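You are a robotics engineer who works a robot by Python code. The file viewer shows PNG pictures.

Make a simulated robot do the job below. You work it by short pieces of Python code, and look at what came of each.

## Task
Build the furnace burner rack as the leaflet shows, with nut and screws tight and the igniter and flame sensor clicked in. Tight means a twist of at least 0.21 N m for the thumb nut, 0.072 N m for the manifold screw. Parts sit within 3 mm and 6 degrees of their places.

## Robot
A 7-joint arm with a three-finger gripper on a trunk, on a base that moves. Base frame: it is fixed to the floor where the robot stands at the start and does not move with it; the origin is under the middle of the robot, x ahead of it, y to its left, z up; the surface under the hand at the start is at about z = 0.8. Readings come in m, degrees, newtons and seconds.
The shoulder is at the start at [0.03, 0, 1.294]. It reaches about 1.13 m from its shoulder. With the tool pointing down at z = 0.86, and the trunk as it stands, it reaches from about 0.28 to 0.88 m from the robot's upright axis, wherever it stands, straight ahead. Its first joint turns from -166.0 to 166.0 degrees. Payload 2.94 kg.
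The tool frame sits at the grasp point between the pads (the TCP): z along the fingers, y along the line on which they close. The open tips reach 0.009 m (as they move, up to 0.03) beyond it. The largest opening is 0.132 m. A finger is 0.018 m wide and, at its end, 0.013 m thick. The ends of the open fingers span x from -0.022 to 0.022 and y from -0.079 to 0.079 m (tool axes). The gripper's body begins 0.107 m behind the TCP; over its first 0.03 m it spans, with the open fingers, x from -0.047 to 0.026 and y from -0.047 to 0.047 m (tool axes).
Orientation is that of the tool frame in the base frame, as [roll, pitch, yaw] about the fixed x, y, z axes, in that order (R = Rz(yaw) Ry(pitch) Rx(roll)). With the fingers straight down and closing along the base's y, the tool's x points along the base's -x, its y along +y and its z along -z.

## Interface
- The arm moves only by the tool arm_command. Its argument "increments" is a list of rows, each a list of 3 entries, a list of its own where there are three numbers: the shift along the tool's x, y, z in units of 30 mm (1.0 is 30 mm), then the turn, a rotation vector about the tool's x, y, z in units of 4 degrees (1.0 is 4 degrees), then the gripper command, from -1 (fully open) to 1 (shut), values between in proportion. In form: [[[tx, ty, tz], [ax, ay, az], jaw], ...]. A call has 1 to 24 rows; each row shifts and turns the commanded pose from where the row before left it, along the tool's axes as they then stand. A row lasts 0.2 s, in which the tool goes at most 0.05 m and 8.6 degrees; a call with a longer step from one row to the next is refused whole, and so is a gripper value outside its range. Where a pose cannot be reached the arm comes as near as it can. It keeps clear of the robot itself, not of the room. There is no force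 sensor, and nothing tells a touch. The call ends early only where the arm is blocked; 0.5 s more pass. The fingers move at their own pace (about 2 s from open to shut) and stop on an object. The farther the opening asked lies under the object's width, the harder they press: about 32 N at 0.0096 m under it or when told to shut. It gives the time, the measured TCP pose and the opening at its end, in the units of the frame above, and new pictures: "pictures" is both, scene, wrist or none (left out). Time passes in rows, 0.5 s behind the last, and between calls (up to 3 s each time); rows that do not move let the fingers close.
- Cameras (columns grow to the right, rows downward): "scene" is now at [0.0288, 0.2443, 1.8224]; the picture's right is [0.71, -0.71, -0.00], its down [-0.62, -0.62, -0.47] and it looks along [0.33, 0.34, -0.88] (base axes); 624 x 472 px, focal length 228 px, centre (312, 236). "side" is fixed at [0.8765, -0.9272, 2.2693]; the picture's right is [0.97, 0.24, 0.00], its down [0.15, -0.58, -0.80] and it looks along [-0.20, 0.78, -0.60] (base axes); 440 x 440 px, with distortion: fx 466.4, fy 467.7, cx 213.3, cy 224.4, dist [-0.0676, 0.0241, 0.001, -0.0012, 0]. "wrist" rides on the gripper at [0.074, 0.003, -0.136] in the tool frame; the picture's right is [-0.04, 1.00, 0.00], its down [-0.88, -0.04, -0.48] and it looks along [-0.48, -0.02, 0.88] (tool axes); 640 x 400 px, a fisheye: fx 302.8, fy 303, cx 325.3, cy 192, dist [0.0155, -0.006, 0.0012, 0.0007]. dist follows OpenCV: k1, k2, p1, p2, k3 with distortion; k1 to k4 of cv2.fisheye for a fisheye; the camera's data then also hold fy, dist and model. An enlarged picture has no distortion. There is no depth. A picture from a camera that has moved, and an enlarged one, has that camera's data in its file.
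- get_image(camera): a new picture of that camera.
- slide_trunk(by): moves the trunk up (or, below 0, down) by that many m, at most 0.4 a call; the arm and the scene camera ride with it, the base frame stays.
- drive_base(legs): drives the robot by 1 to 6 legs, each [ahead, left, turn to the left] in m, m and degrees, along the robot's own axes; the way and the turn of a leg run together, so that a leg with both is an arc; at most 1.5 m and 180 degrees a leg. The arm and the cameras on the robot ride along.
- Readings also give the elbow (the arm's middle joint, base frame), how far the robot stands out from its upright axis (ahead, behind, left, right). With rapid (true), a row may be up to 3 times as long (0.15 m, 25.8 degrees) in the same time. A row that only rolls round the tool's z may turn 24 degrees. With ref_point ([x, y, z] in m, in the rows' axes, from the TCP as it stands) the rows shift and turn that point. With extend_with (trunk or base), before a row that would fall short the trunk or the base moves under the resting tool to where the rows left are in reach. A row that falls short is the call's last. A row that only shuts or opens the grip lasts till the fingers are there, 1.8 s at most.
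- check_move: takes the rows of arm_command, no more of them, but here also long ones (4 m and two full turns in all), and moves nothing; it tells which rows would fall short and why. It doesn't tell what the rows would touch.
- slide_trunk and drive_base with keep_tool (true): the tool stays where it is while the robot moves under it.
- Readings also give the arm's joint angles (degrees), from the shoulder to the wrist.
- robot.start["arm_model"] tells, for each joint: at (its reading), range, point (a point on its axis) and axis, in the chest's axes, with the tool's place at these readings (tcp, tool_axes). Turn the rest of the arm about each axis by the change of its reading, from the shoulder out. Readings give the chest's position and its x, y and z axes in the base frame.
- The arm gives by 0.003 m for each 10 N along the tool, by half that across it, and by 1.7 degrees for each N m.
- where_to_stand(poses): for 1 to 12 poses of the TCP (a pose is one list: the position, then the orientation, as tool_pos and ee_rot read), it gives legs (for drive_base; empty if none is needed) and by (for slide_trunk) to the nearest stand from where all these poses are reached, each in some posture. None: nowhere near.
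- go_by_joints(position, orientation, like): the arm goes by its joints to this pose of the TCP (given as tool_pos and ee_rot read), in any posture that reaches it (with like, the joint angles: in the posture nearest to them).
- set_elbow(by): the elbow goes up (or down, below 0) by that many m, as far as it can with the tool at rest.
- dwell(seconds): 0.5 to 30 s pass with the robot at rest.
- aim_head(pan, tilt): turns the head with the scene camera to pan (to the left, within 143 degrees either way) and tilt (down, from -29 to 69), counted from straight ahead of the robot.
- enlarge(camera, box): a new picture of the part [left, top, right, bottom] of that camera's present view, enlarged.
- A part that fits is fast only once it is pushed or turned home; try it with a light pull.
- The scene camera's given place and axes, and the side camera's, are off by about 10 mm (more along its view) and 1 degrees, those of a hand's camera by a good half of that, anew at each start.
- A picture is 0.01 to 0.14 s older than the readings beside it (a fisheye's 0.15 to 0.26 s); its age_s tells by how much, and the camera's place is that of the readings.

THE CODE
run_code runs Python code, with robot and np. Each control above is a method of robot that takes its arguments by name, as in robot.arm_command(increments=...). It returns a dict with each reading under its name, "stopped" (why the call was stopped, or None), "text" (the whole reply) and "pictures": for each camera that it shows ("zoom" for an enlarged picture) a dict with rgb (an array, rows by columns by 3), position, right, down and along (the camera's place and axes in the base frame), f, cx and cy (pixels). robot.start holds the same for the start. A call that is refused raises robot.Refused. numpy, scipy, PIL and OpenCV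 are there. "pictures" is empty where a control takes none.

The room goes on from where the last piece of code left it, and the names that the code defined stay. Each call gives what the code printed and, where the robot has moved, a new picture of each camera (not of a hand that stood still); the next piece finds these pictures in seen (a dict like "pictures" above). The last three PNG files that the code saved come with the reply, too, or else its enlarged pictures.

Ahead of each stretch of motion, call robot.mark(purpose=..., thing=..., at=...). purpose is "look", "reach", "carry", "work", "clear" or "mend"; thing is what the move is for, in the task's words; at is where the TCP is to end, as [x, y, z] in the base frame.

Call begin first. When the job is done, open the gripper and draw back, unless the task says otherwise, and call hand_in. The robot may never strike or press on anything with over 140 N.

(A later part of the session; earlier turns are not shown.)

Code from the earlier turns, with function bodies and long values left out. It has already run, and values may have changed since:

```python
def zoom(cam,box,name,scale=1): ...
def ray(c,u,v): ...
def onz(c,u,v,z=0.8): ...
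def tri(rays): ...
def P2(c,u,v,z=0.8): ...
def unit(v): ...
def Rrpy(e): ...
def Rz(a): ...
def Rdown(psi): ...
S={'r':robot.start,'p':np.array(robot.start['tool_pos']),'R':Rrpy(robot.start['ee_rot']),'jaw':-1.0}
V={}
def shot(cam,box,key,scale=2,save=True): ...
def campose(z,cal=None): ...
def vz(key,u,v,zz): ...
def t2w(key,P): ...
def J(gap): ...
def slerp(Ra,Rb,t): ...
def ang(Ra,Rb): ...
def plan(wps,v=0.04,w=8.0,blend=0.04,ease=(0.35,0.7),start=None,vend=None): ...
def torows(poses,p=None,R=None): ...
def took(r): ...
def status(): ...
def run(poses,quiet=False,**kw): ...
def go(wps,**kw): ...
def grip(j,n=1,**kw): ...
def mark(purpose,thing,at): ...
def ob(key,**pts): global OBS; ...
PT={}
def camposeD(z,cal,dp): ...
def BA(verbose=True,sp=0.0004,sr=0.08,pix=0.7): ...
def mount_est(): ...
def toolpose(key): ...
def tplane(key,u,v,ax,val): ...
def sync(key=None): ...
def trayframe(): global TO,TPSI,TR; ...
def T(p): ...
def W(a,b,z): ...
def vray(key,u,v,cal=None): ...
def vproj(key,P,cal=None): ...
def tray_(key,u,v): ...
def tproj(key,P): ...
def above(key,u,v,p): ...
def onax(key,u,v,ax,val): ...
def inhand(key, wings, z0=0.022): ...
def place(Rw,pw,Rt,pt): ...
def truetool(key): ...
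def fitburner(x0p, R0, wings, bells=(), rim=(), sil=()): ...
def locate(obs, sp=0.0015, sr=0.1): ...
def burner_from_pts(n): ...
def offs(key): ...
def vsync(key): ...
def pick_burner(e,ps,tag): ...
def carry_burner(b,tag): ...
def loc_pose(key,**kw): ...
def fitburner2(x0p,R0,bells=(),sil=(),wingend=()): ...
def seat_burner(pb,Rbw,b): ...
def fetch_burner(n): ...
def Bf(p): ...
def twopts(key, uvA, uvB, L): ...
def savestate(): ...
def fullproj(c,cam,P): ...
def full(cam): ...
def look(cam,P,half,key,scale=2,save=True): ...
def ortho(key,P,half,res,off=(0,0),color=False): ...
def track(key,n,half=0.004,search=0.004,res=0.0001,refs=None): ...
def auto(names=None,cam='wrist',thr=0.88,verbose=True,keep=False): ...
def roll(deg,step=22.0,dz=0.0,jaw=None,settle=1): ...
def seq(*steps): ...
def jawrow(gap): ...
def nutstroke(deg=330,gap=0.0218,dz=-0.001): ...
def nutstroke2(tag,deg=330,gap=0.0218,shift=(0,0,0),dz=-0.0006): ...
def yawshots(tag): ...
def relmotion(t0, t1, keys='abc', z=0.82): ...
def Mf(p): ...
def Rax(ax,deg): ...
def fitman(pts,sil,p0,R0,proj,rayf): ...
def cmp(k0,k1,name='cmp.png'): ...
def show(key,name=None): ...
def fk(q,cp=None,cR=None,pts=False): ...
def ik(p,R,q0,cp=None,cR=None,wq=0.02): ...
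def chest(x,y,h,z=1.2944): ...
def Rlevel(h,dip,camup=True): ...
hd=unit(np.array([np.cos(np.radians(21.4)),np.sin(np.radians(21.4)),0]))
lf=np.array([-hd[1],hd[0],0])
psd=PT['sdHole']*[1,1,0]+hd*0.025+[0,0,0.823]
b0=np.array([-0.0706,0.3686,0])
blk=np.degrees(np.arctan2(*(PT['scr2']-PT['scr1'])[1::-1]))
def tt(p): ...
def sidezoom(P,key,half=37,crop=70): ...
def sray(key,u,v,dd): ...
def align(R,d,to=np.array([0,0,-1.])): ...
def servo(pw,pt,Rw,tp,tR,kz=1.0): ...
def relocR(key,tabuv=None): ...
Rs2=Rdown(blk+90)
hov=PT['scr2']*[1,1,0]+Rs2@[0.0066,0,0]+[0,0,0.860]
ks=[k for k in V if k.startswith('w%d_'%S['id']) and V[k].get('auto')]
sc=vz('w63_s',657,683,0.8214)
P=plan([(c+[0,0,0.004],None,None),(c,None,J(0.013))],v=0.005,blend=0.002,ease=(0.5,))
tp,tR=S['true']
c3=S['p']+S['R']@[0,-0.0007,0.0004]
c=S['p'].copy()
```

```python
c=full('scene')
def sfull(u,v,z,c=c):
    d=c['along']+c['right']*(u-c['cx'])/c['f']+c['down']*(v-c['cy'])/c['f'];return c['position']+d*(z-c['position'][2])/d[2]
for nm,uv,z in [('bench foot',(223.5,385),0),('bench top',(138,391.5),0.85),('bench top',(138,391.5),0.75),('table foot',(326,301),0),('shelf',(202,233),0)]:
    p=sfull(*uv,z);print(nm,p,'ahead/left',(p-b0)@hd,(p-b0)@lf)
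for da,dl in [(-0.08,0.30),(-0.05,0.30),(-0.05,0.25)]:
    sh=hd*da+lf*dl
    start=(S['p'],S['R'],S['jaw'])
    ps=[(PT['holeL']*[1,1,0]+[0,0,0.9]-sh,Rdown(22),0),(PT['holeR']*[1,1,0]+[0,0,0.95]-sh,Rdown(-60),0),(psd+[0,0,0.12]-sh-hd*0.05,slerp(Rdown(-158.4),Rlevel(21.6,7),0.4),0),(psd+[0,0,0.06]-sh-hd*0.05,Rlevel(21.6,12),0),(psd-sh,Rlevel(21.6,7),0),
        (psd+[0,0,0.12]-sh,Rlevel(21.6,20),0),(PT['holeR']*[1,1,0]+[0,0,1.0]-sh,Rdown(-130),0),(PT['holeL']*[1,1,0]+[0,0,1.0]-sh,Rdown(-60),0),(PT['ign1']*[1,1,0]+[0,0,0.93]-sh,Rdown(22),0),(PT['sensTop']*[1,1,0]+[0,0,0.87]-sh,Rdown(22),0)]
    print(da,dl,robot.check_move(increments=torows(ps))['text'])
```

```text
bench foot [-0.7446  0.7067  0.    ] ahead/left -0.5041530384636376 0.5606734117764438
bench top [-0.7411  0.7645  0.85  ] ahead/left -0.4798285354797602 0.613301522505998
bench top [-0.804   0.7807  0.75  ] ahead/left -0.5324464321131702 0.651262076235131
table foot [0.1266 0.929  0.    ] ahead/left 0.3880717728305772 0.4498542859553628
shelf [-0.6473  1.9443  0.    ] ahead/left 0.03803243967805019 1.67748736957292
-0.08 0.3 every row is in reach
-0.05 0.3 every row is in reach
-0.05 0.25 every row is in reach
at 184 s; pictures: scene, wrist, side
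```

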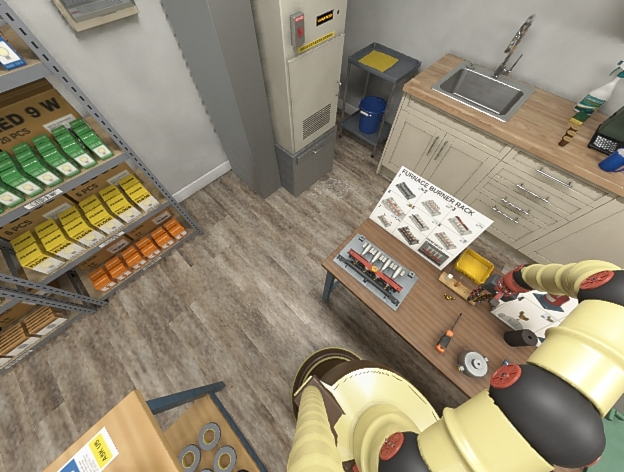

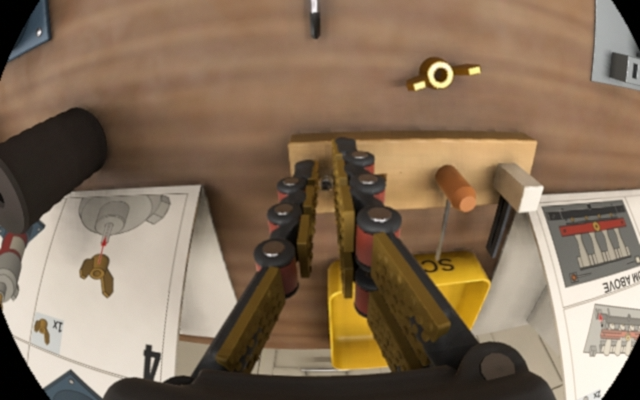

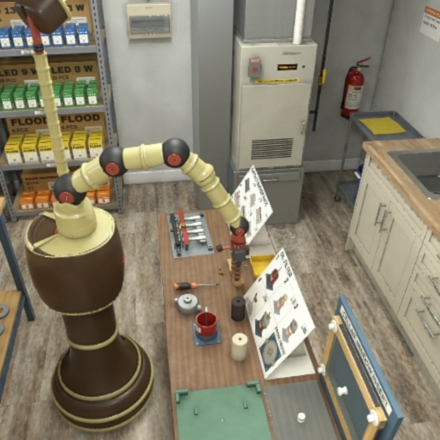

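```python
savestate()
go([(np.r_[S['p'][:2],0.918],None,None)],v=0.025,ease=(0.4,0.8))
r=robot.drive_base(legs=[[-0.06,0.29,0]]);took(r);sync();status()
auto(['FL','FR','BL','BR','sockL','sockR','pinL','pinR','stud','wing','sdHole','sdTip'])
look('wrist',S['p']+S['R']@[-0.0065,0,0.035],55,'w66_s');look('scene',W(0.0,0,0.82),75,'s66');sidezoom(S['p']+[0,0,-0.0],'d66')
```

```text
5 rows
t 185.6 pos [0.5989, 0.5576, 0.9179] rot [-180.0, -0.1, -157.4] gap 0.0089 j [5.9, 49.9, 12.9, 82.2, 0.1, 34.7, -7.6] stop None
  meas-cmd mm [-0.8689  0.0668 -0.1   ] deg [-0.0386  0.0923 -0.188 ] base [-0.0706, 0.3687, 20.9] chest z 1.2963
t 187.9 pos [0.441, 0.8036, 0.9174] rot [179.9, -0.1, -157.5] gap 0.0089 j [6.0, 50.1, 12.9, 82.0, 0.2, 34.8, -7.7] stop None
  meas-cmd mm [0. 0. 0.] deg [0. 0. 0.] base [-0.2326, 0.6198, 21.0] chest z 1.2955
tracked [('sockL', 0.5), ('sdTip', 0.5)]
true-cmd [ 0.1776 -0.3854  0.0772] [0.0229 0.0893 0.316 ]
  true TCP in tray [ 0.1484 -0.0998  0.9175]
at 188 s; pictures: scene, wrist, side, w66_s.png, s66.png, d66.png
```

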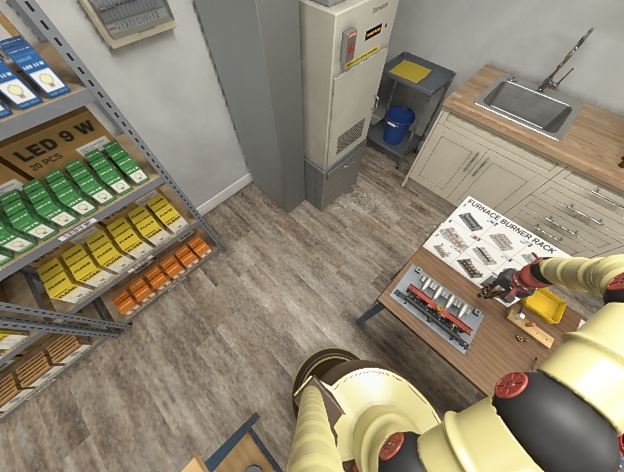

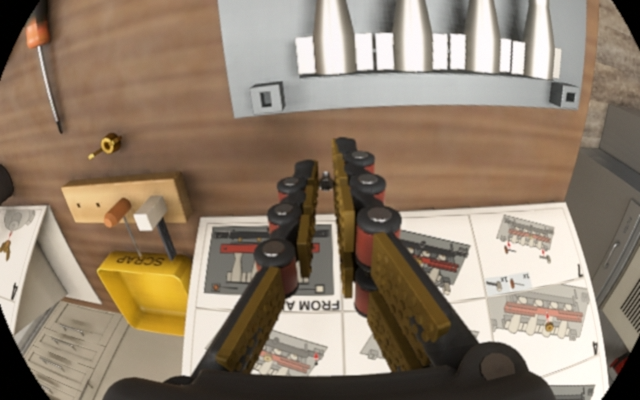

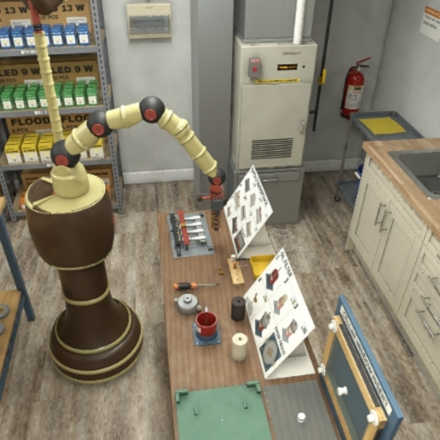

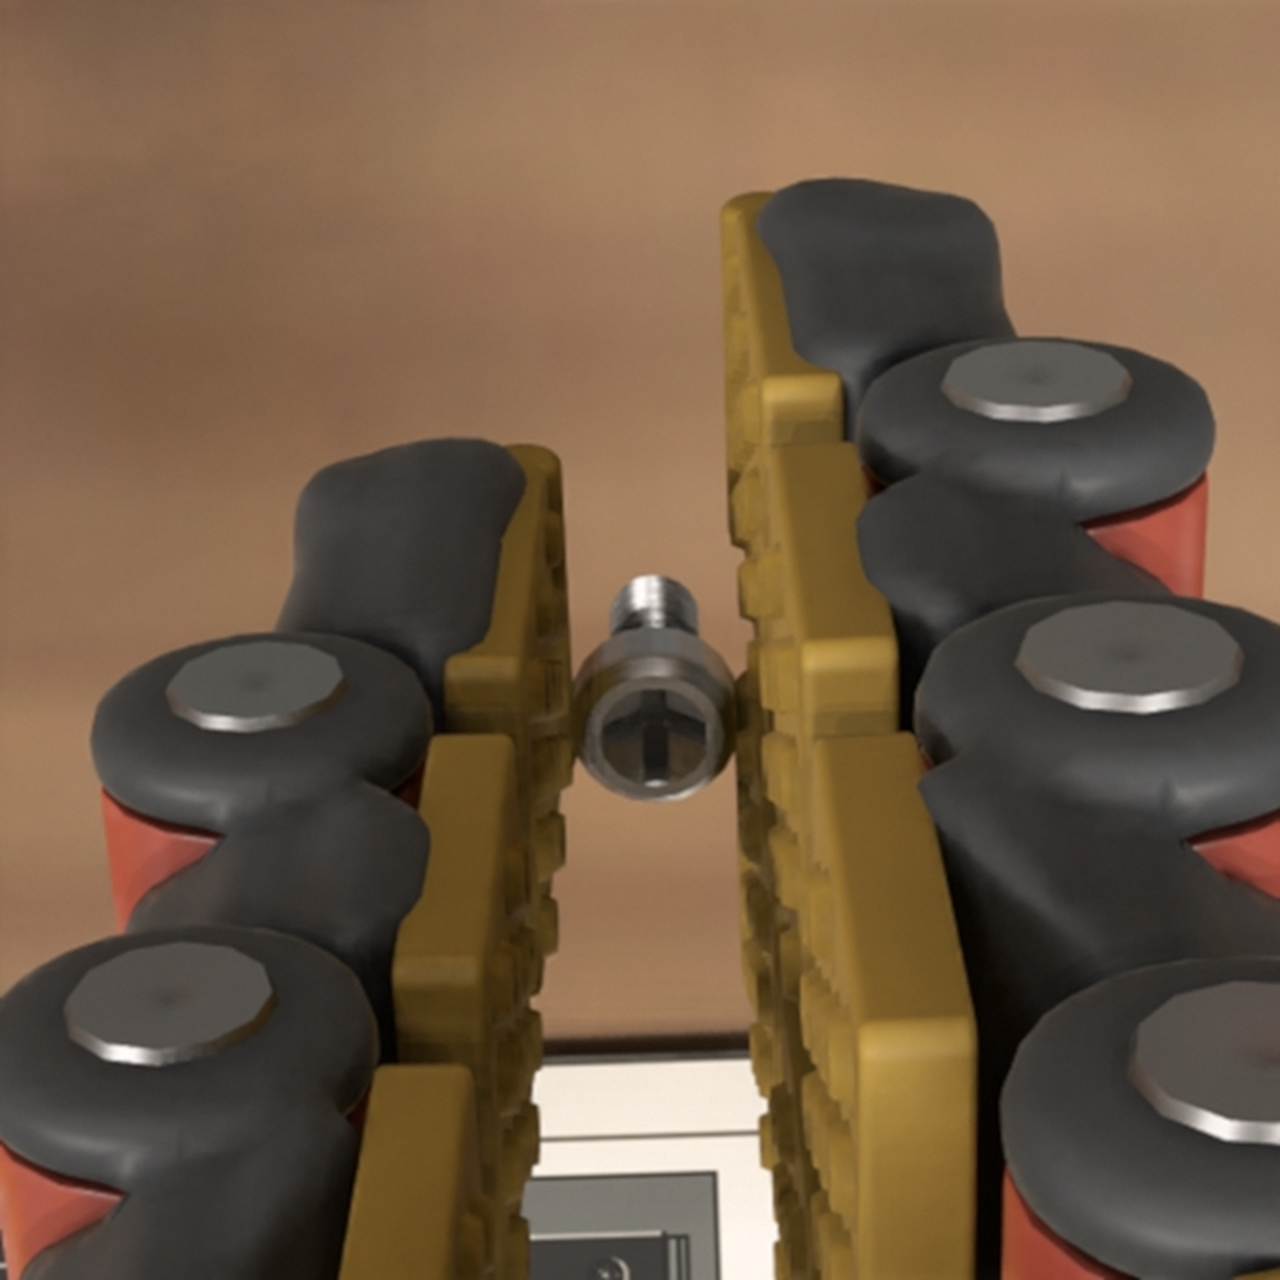

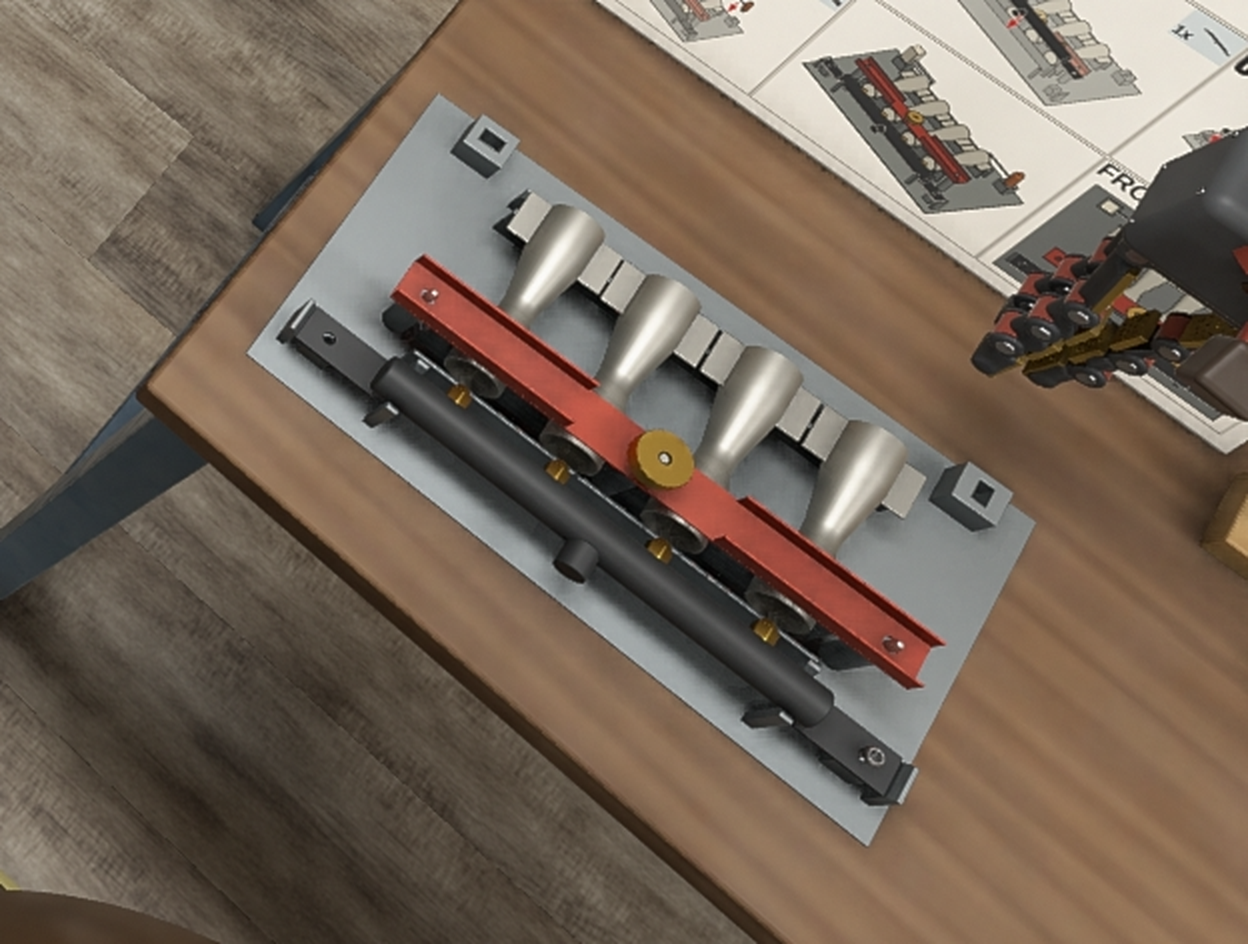

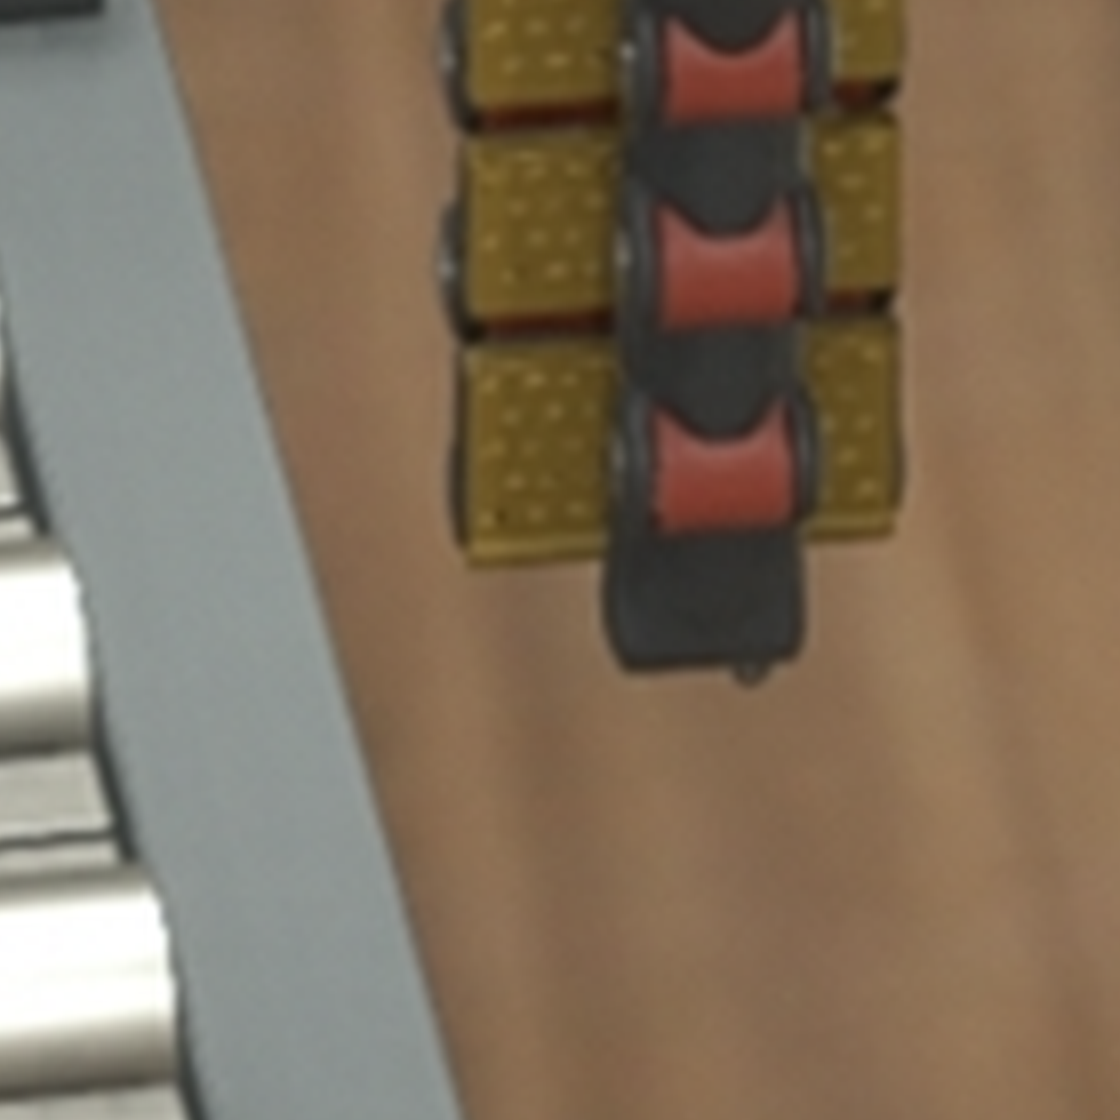

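```python
look('wrist',PT['sockR'],55,'w66_sr',save=True);look('wrist',PT['sockL'],55,'w66_sl',save=False);look('wrist',PT['ign1'],55,'w66_i',save=False)
s_top=tplane('w66_s',654,737,2,0.0252);s_tip=tplane('w66_s',654,609,2,0.0412);print(s_top,s_tip)
ob('s66',FL=(247,353),FR=(869,846),BR=(1036,521),BL=(439,94),stud=(665,458),sockL=(492,141),sockR=(982,493))
loc_pose('s66');print('tabL',T(vz('s66',329,338,0.8203)),'scrR',T(above('s66',876,756,PT['holeR'])))
Rl=align(Rdown(22),s_tip-s_top)
hL=PT['holeL']+TR@[0,0.0004,0]
hv=np.r_[hL[:2],0.827]-Rl@s_tip
P=plan([(np.r_[hv[:2],0.912],Rl,None),(hv,Rl,None)],v=0.034,blend=0.025,ease=(0.3,0.65))
print([T(p[0]).round(3).tolist() for p in P])
run(P+[P[-1]]*3)
auto(['FL','BL','sockL','sockL2','sockL3','pinL','stud','sockR','pinR'])
look('wrist',S['p']+S['R']@[-0.0065,0,0.035],55,'w67_s');look('wrist',PT['pinL']+TR@[0,-0.05,0],150,'w67_b')
```

```text
[-0.0063  0.0001  0.0252] [-0.0065  0.0002  0.0412]
locate [-1.0186  0.736   0.4729] [0.0239 0.023  0.0395] resid [-0.2  0.2 -0.1 -0.1  0.5  0.5 -0.6 -0.  -0.6 -0.1 -0.3 -0.4  0.9 -0.3]
tabL [-0.0415  0.1486  0.8203] scrR [-0.0421 -0.1481  0.8277]
[[0.142, -0.092, 0.917], [0.129, -0.075, 0.917], [0.109, -0.05, 0.916], [0.089, -0.025, 0.916], [0.069, 0.0, 0.915], [0.049, 0.026, 0.915], [0.029, 0.051, 0.914], [0.009, 0.076, 0.914], [-0.01, 0.101, 0.913], [-0.03, 0.127, 0.912], [-0.047, 0.147, 0.899], [-0.048, 0.148, 0.878], [-0.048, 0.148, 0.868]]
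16 rows
t 191.2 pos [0.1562, 0.9462, 0.8676] rot [-180.0, -0.8, -157.9] gap 0.0089 j [-20.1, 37.4, 26.6, 104.5, 1.0, 12.0, 18.0] stop None
  meas-cmd mm [-2.3555  0.8334 -0.693 ] deg [0.1782 0.0086 0.0988] base [-0.2323, 0.6196, 21.0] chest z 1.2952
tracked [('FL', 0.4), ('sockR', 0.7)]
true-cmd [-1.7347  1.7031 -1.1893] [ 0.0664 -0.0765  0.3247]
  true TCP in tray [-0.0486  0.1507  0.8671]
at 191 s; pictures: scene, wrist, side, w66_sr.png, w67_s.png, w67_b.png
```

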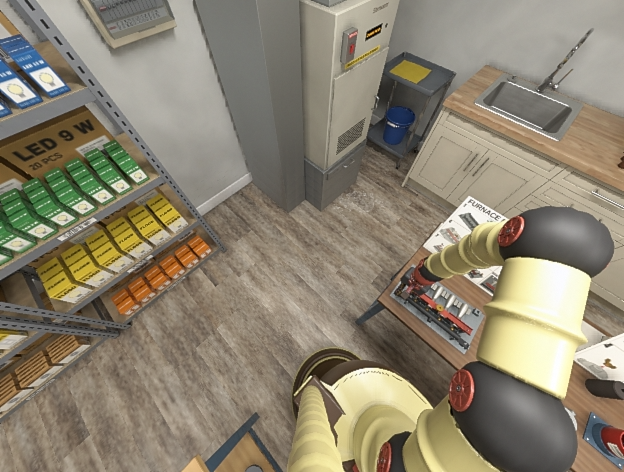

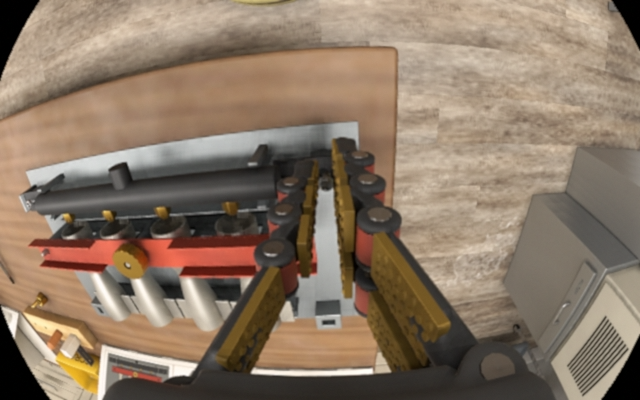

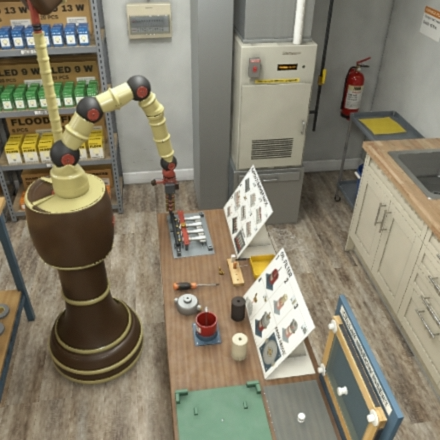

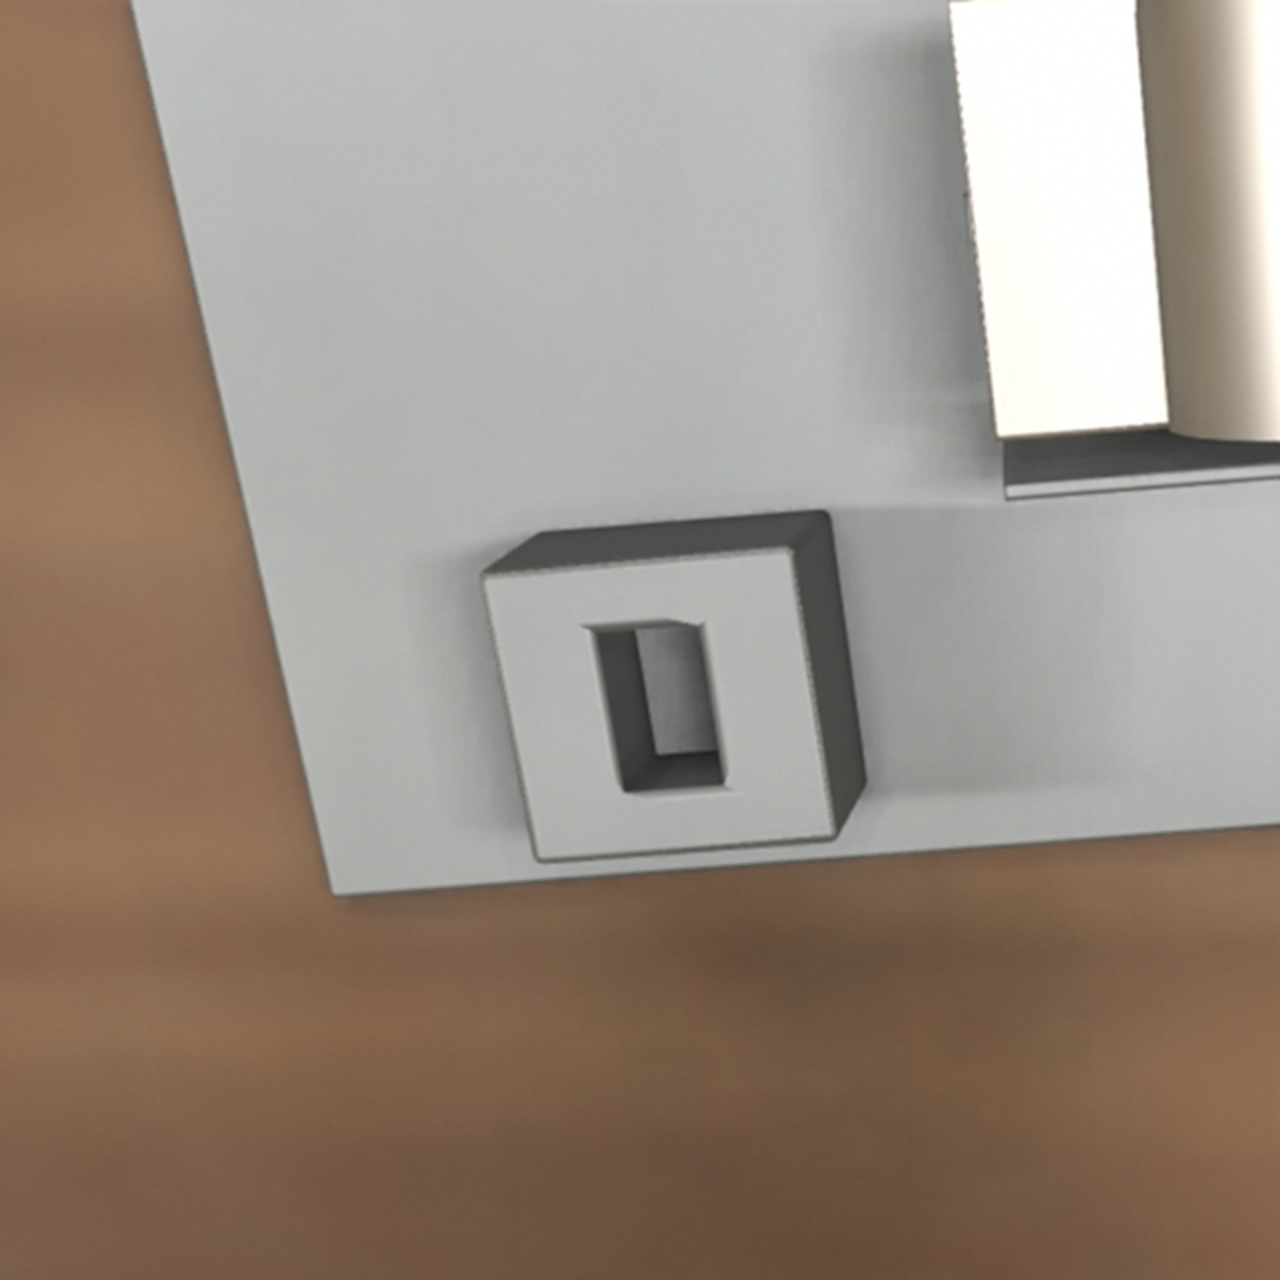

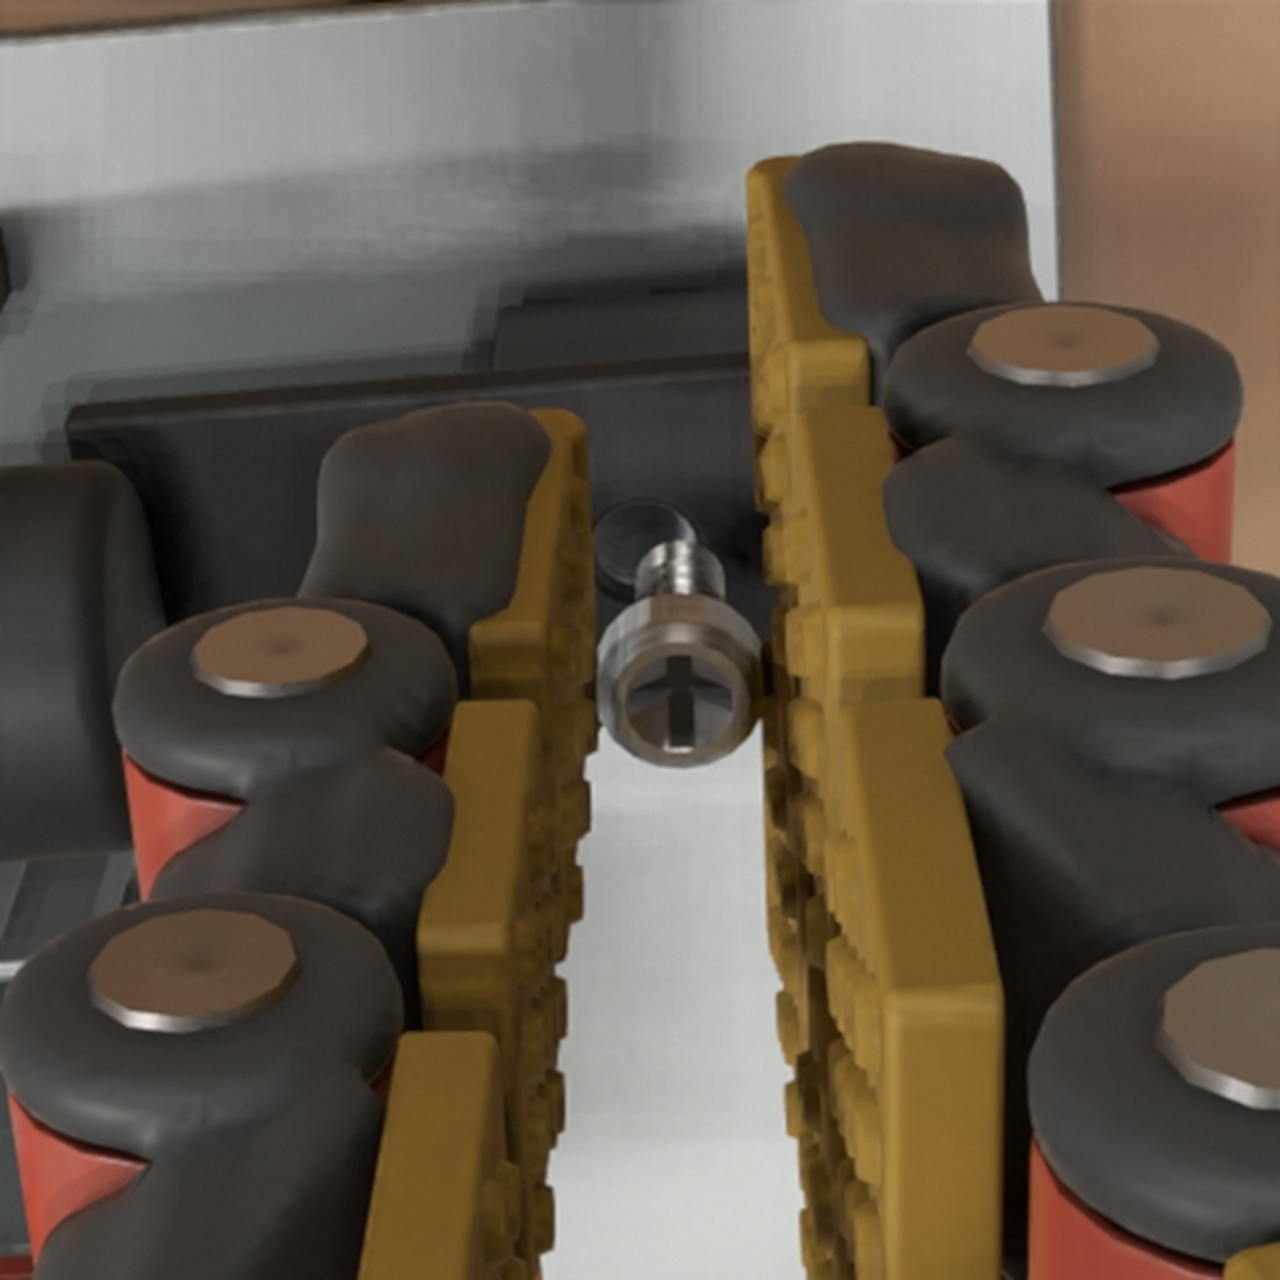

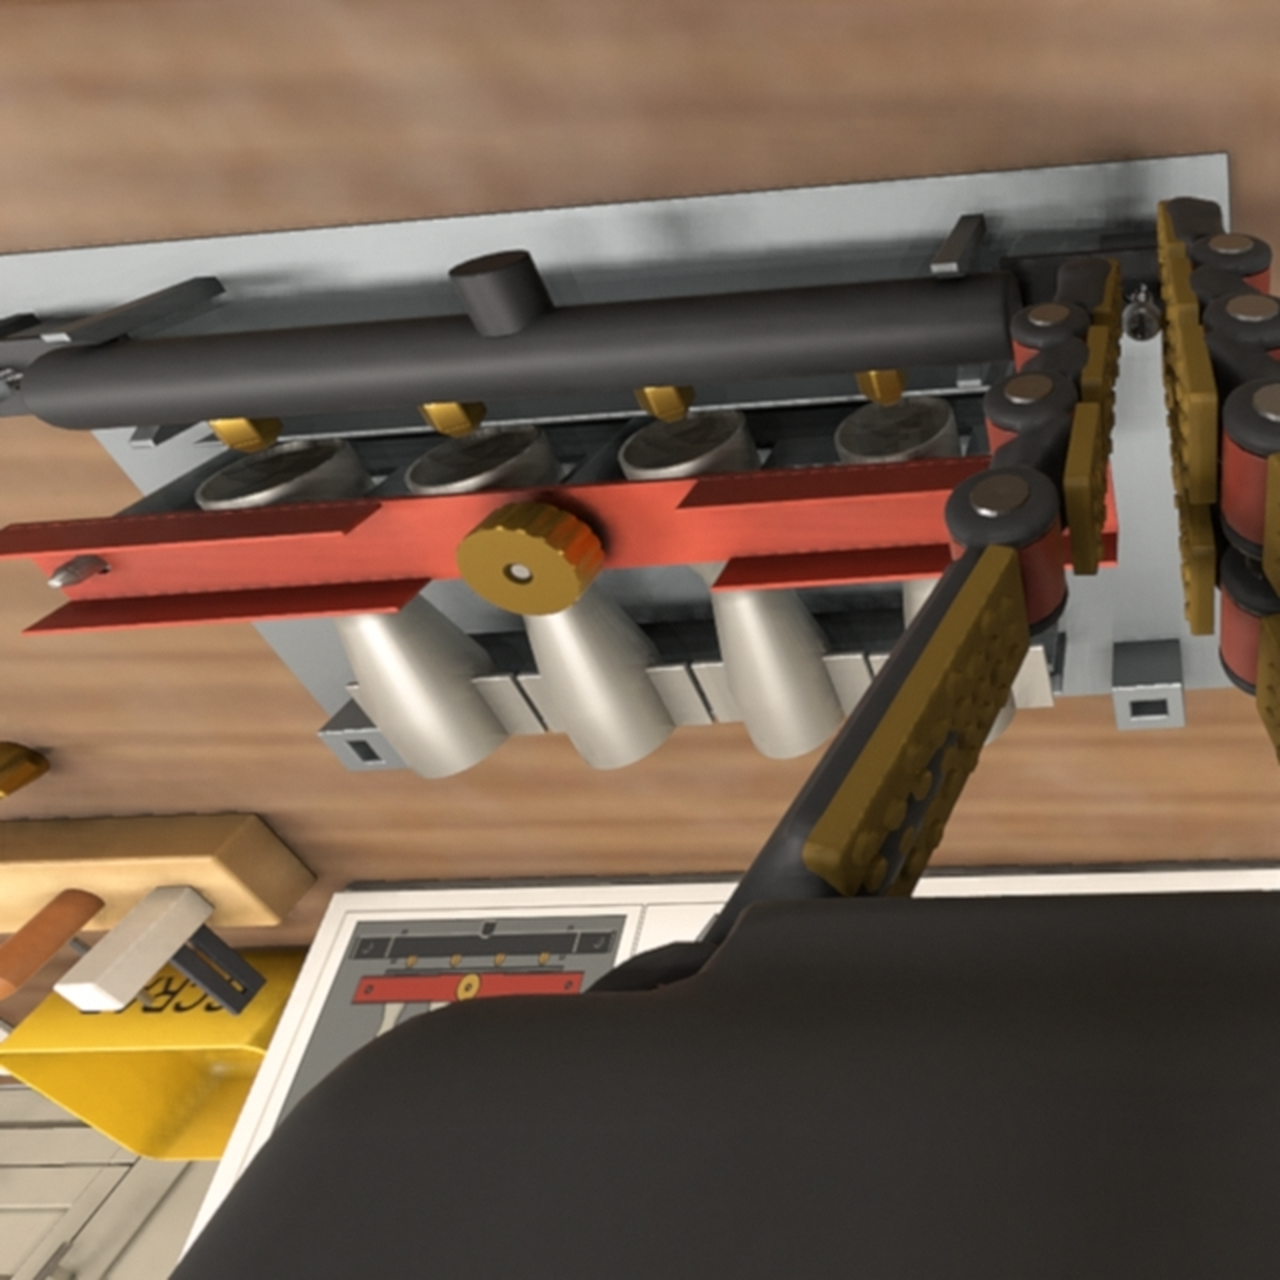

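```python
ob('w67_b',stud=(520,571),sockL=(1149,708),sockR=(364,752),FL=(1228,153))
ob('w66_sr',BR=(331,897),sockR=(661,707),sockR2=(482,572),sockR3=(793,545),sockR4=(835,839),sockR1=(536,862))
locate([('w67_b','stud',520,571),('w67_b','sockL',1149,708),('w67_b','sockR',364,752),('w67_b','FL',1228,153),('w67_s','tabL',649,550)])
tp,tR=offs('w67_s');tip=tp+tR@s_tip;hs=vz('w67_s',649,550,0.8203);print('tip',T(tip),'hole',T(hs))
goal=hs+TR@[-0.0001,-0.0003,0]
d=(goal-tip)*[1,1,0];print('corr',d@TR)
c=S['p']+d+[0,0,0.8213-tip[2]]
P=plan([(c,None,None)],v=0.003,ease=(0.7,))
run(P+[P[-1]]*3)
auto(['FL','BL','sockL','stud','sockR','pinR'])
look('wrist',S['p']+S['R']@[-0.0065,0,0.035],55,'w68_s');
```

```text
locate [ 0.5848  0.7023 -1.5627] [ 0.013   0.0295 -0.0291] resid [ 0.4 -0.2  0.7 -0.3 -0.6 -0.6 -0.4 -0.4 -0.   0.3]
true-cmd [-1.4391  1.6539 -1.5768] [ 0.0709 -0.057   0.185 ]
tip [-0.0424  0.1503  0.8254] hole [-0.0417  0.1485  0.8203]
corr [ 0.0006 -0.0021  0.    ]
6 rows
t 192.4 pos [0.1586, 0.9438, 0.862] rot [-180.0, -0.9, -158.0] gap 0.0089 j [-19.7, 37.9, 26.7, 104.3, 1.0, 11.7, 17.7] stop None
  meas-cmd mm [-1.3874  0.0305 -2.1616] deg [ 0.1407  0.1012 -0.0013] base [-0.2323, 0.6196, 21.0] chest z 1.2952
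tracked [('FL', 0.2), ('stud', 1.5), ('sockR', 1.6)]
true-cmd [-1.0918  0.4705 -1.5197] [0.0898 0.0025 0.1661]
  true TCP in tray [-0.0479  0.1472  0.8626]
at 192 s; pictures: scene, wrist, side, w68_s.png
```

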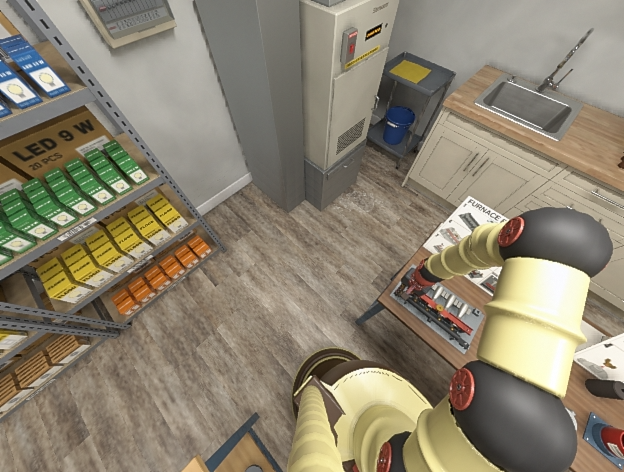

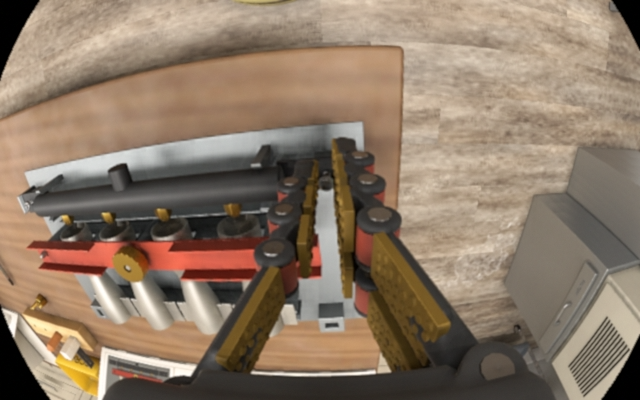

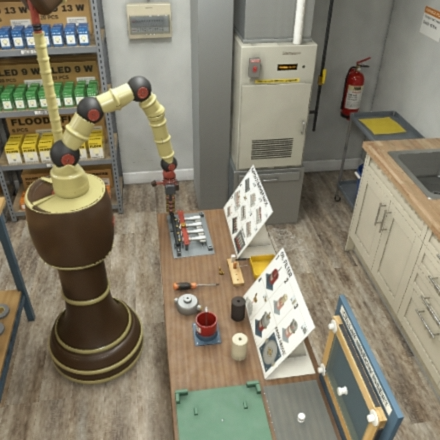

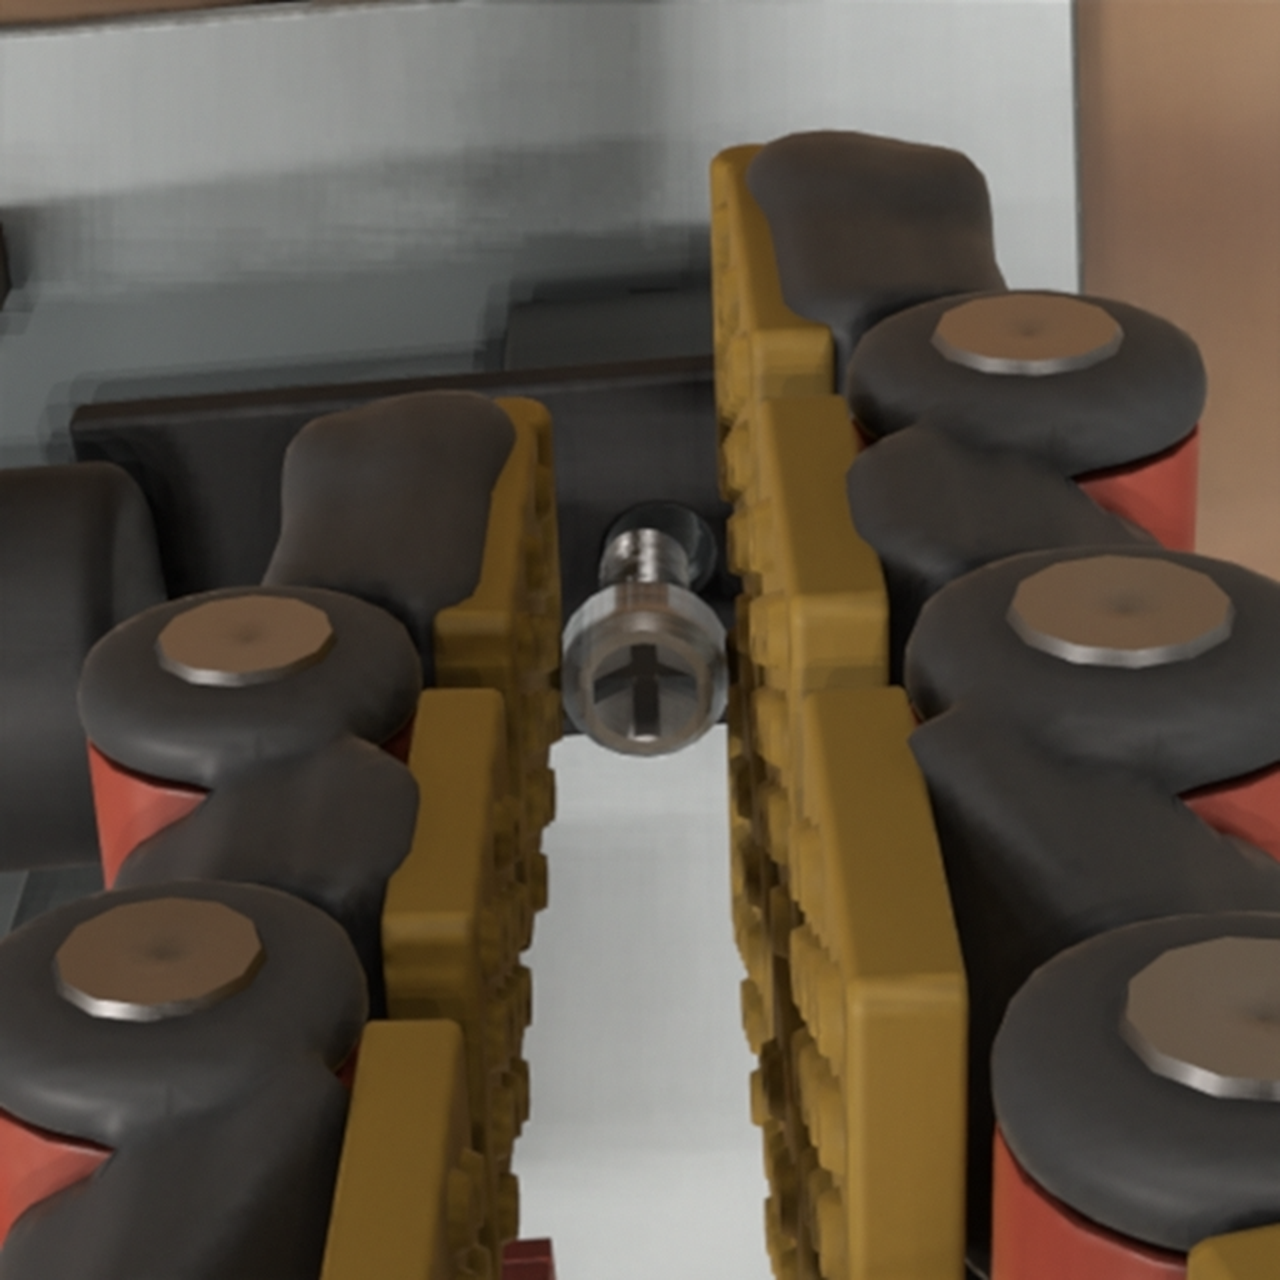

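```python
tp,tR=S['true'];tip=tp+tR@s_tip;hs=vz('w68_s',659,555,0.8203);print('tip',T(tip),'hole',T(hs))
d=(hs+TR@[-0.0001,-0.0004,0]-tip)*[1,1,0];print('corr',d@TR)
c1=S['p']+d+[0,0,-0.0005];c2=S['p']+d+[0,0,0.8135-tip[2]]
P=[(c1,S['R'],S['jaw'])]+plan([(c2,None,None)],v=0.002,ease=(0.6,),start=(c1,S['R'],S['jaw']))
run(P+[P[-1]]*3)
auto(['FL','BL','sockL','stud','sockR','pinR']);tp,tR=S['true'];print('tip',T(tp+tR@s_tip))
look('wrist',S['p']+S['R']@[-0.0065,0,0.035],55,'w69_s');
```

```text
tip [-0.042   0.147   0.8214] hole [-0.0419  0.1479  0.8203]
corr [0.     0.0005 0.    ]
9 rows
t 194.3 pos [0.1585, 0.9444, 0.8574] rot [-180.0, -0.9, -158.0] gap 0.0089 j [-19.8, 38.7, 27.0, 103.7, 1.0, 11.2, 17.8] stop None
  meas-cmd mm [-1.2972  0.1863  1.0906] deg [ 0.1407  0.1012 -0.0013] base [-0.2323, 0.6196, 21.0] chest z 1.2952
tracked [('FL', 0.3), ('stud', 1.3), ('sockR', 1.6)]
true-cmd [-1.5157  0.2293 -0.8843] [0.0606 0.0215 0.1862]
  true TCP in tray [-0.0483  0.1477  0.8554]
tip [-0.0425  0.1475  0.8141]
at 194 s; pictures: scene, wrist, side, w69_s.png
```

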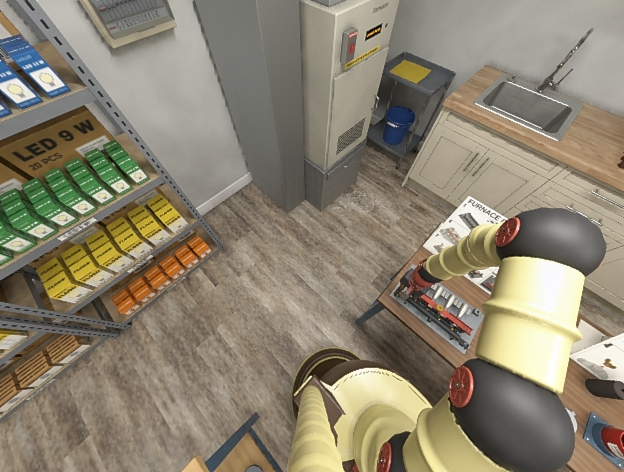

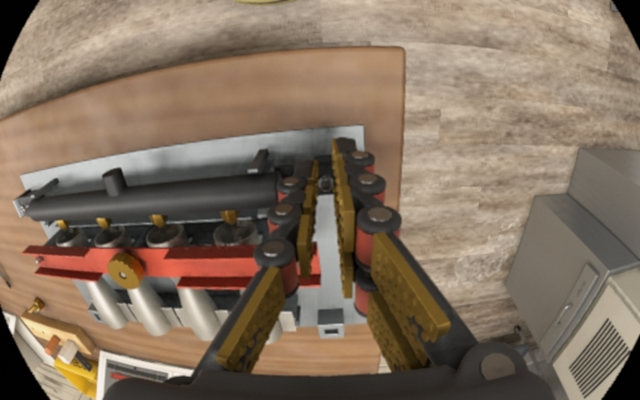

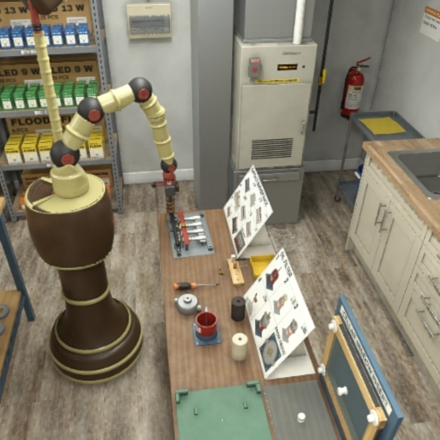

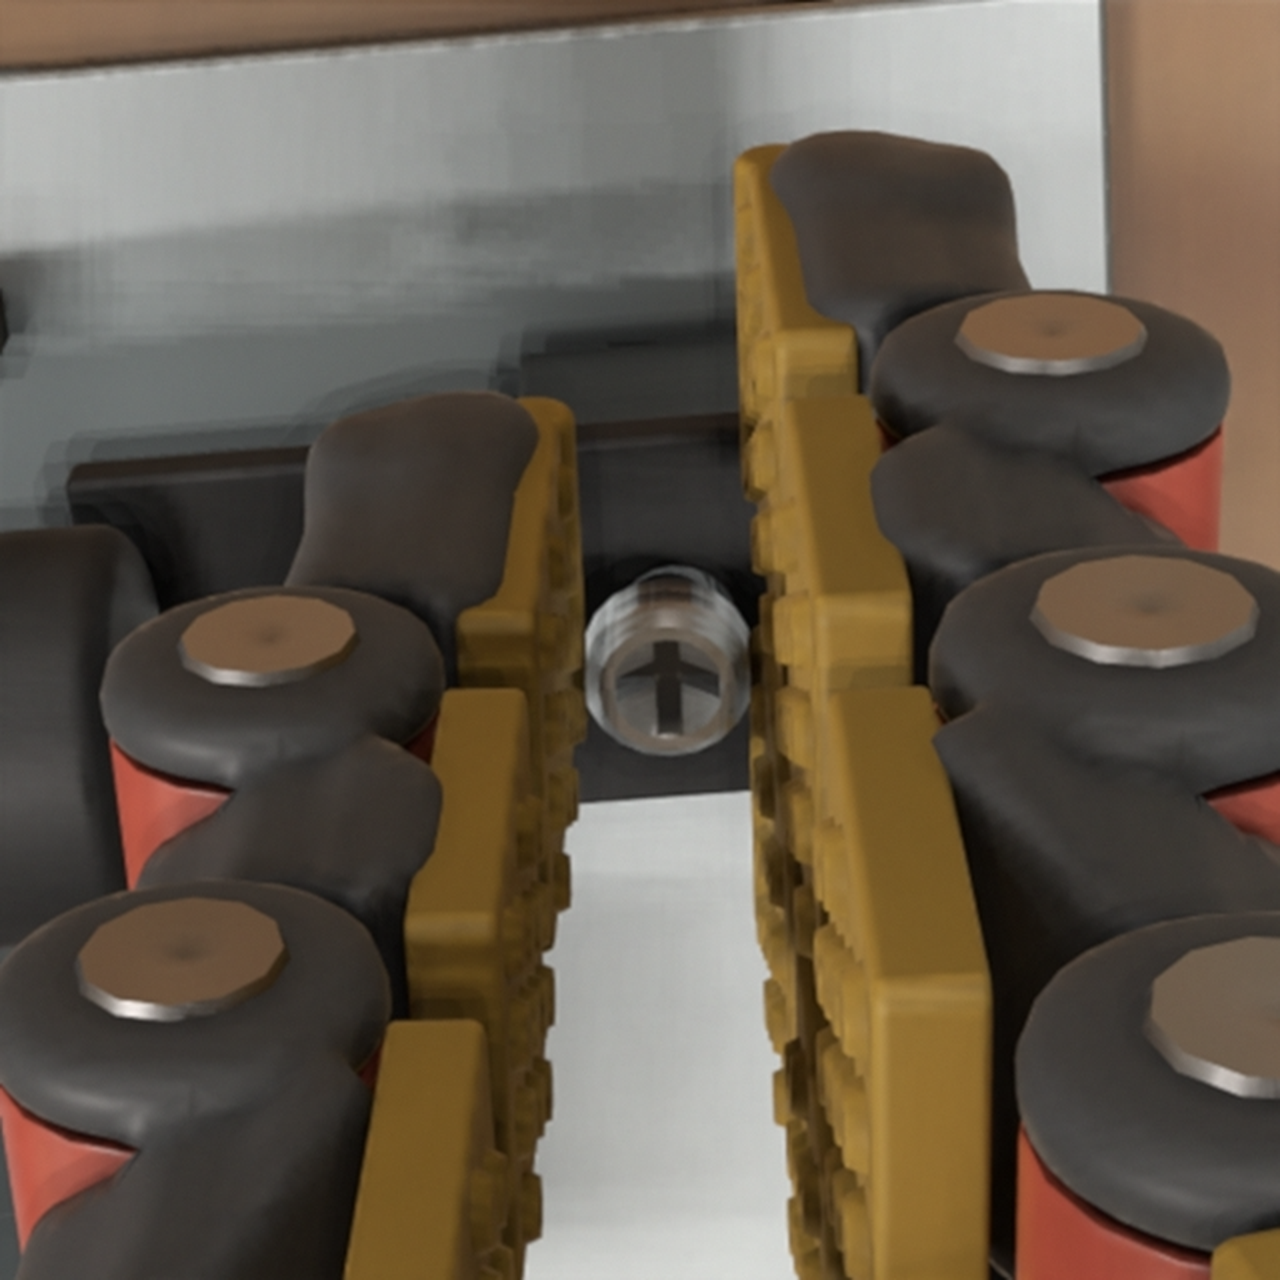

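```python
up=S['p']+[0,0,0.045]
mark('clear','manifold screw',up)
run(seq(lambda:jawrow(0.0145),lambda:plan([(up,None,None)],v=0.02,ease=(0.4,0.8))))
look('wrist',PT['tabL'],55,'w70_s');sidezoom(PT['holeL']+[0,0,0.045],'d70');
uv,_=fullproj(full('side'),'side',PT['sdHole']*0.55+PT['sdTip']*0.45);shot('side',[uv[0]-37,uv[1]-30,uv[0]+37,uv[1]+44],'d70_sd',scale=3);
```

```text
5 rows
t 196.2 pos [0.1581, 0.943, 0.9013] rot [-179.9, -0.9, -158.0] gap 0.0143 j [-19.8, 33.4, 25.7, 106.7, 0.6, 14.8, 18.1] stop None
  meas-cmd mm [-1.6972 -1.2137 -0.0094] deg [0.048  0.0637 0.0002] base [-0.2323, 0.6196, 21.0] chest z 1.2952
at 196 s; pictures: scene, wrist, side, w70_s.png, d70.png, d70_sd.png
```

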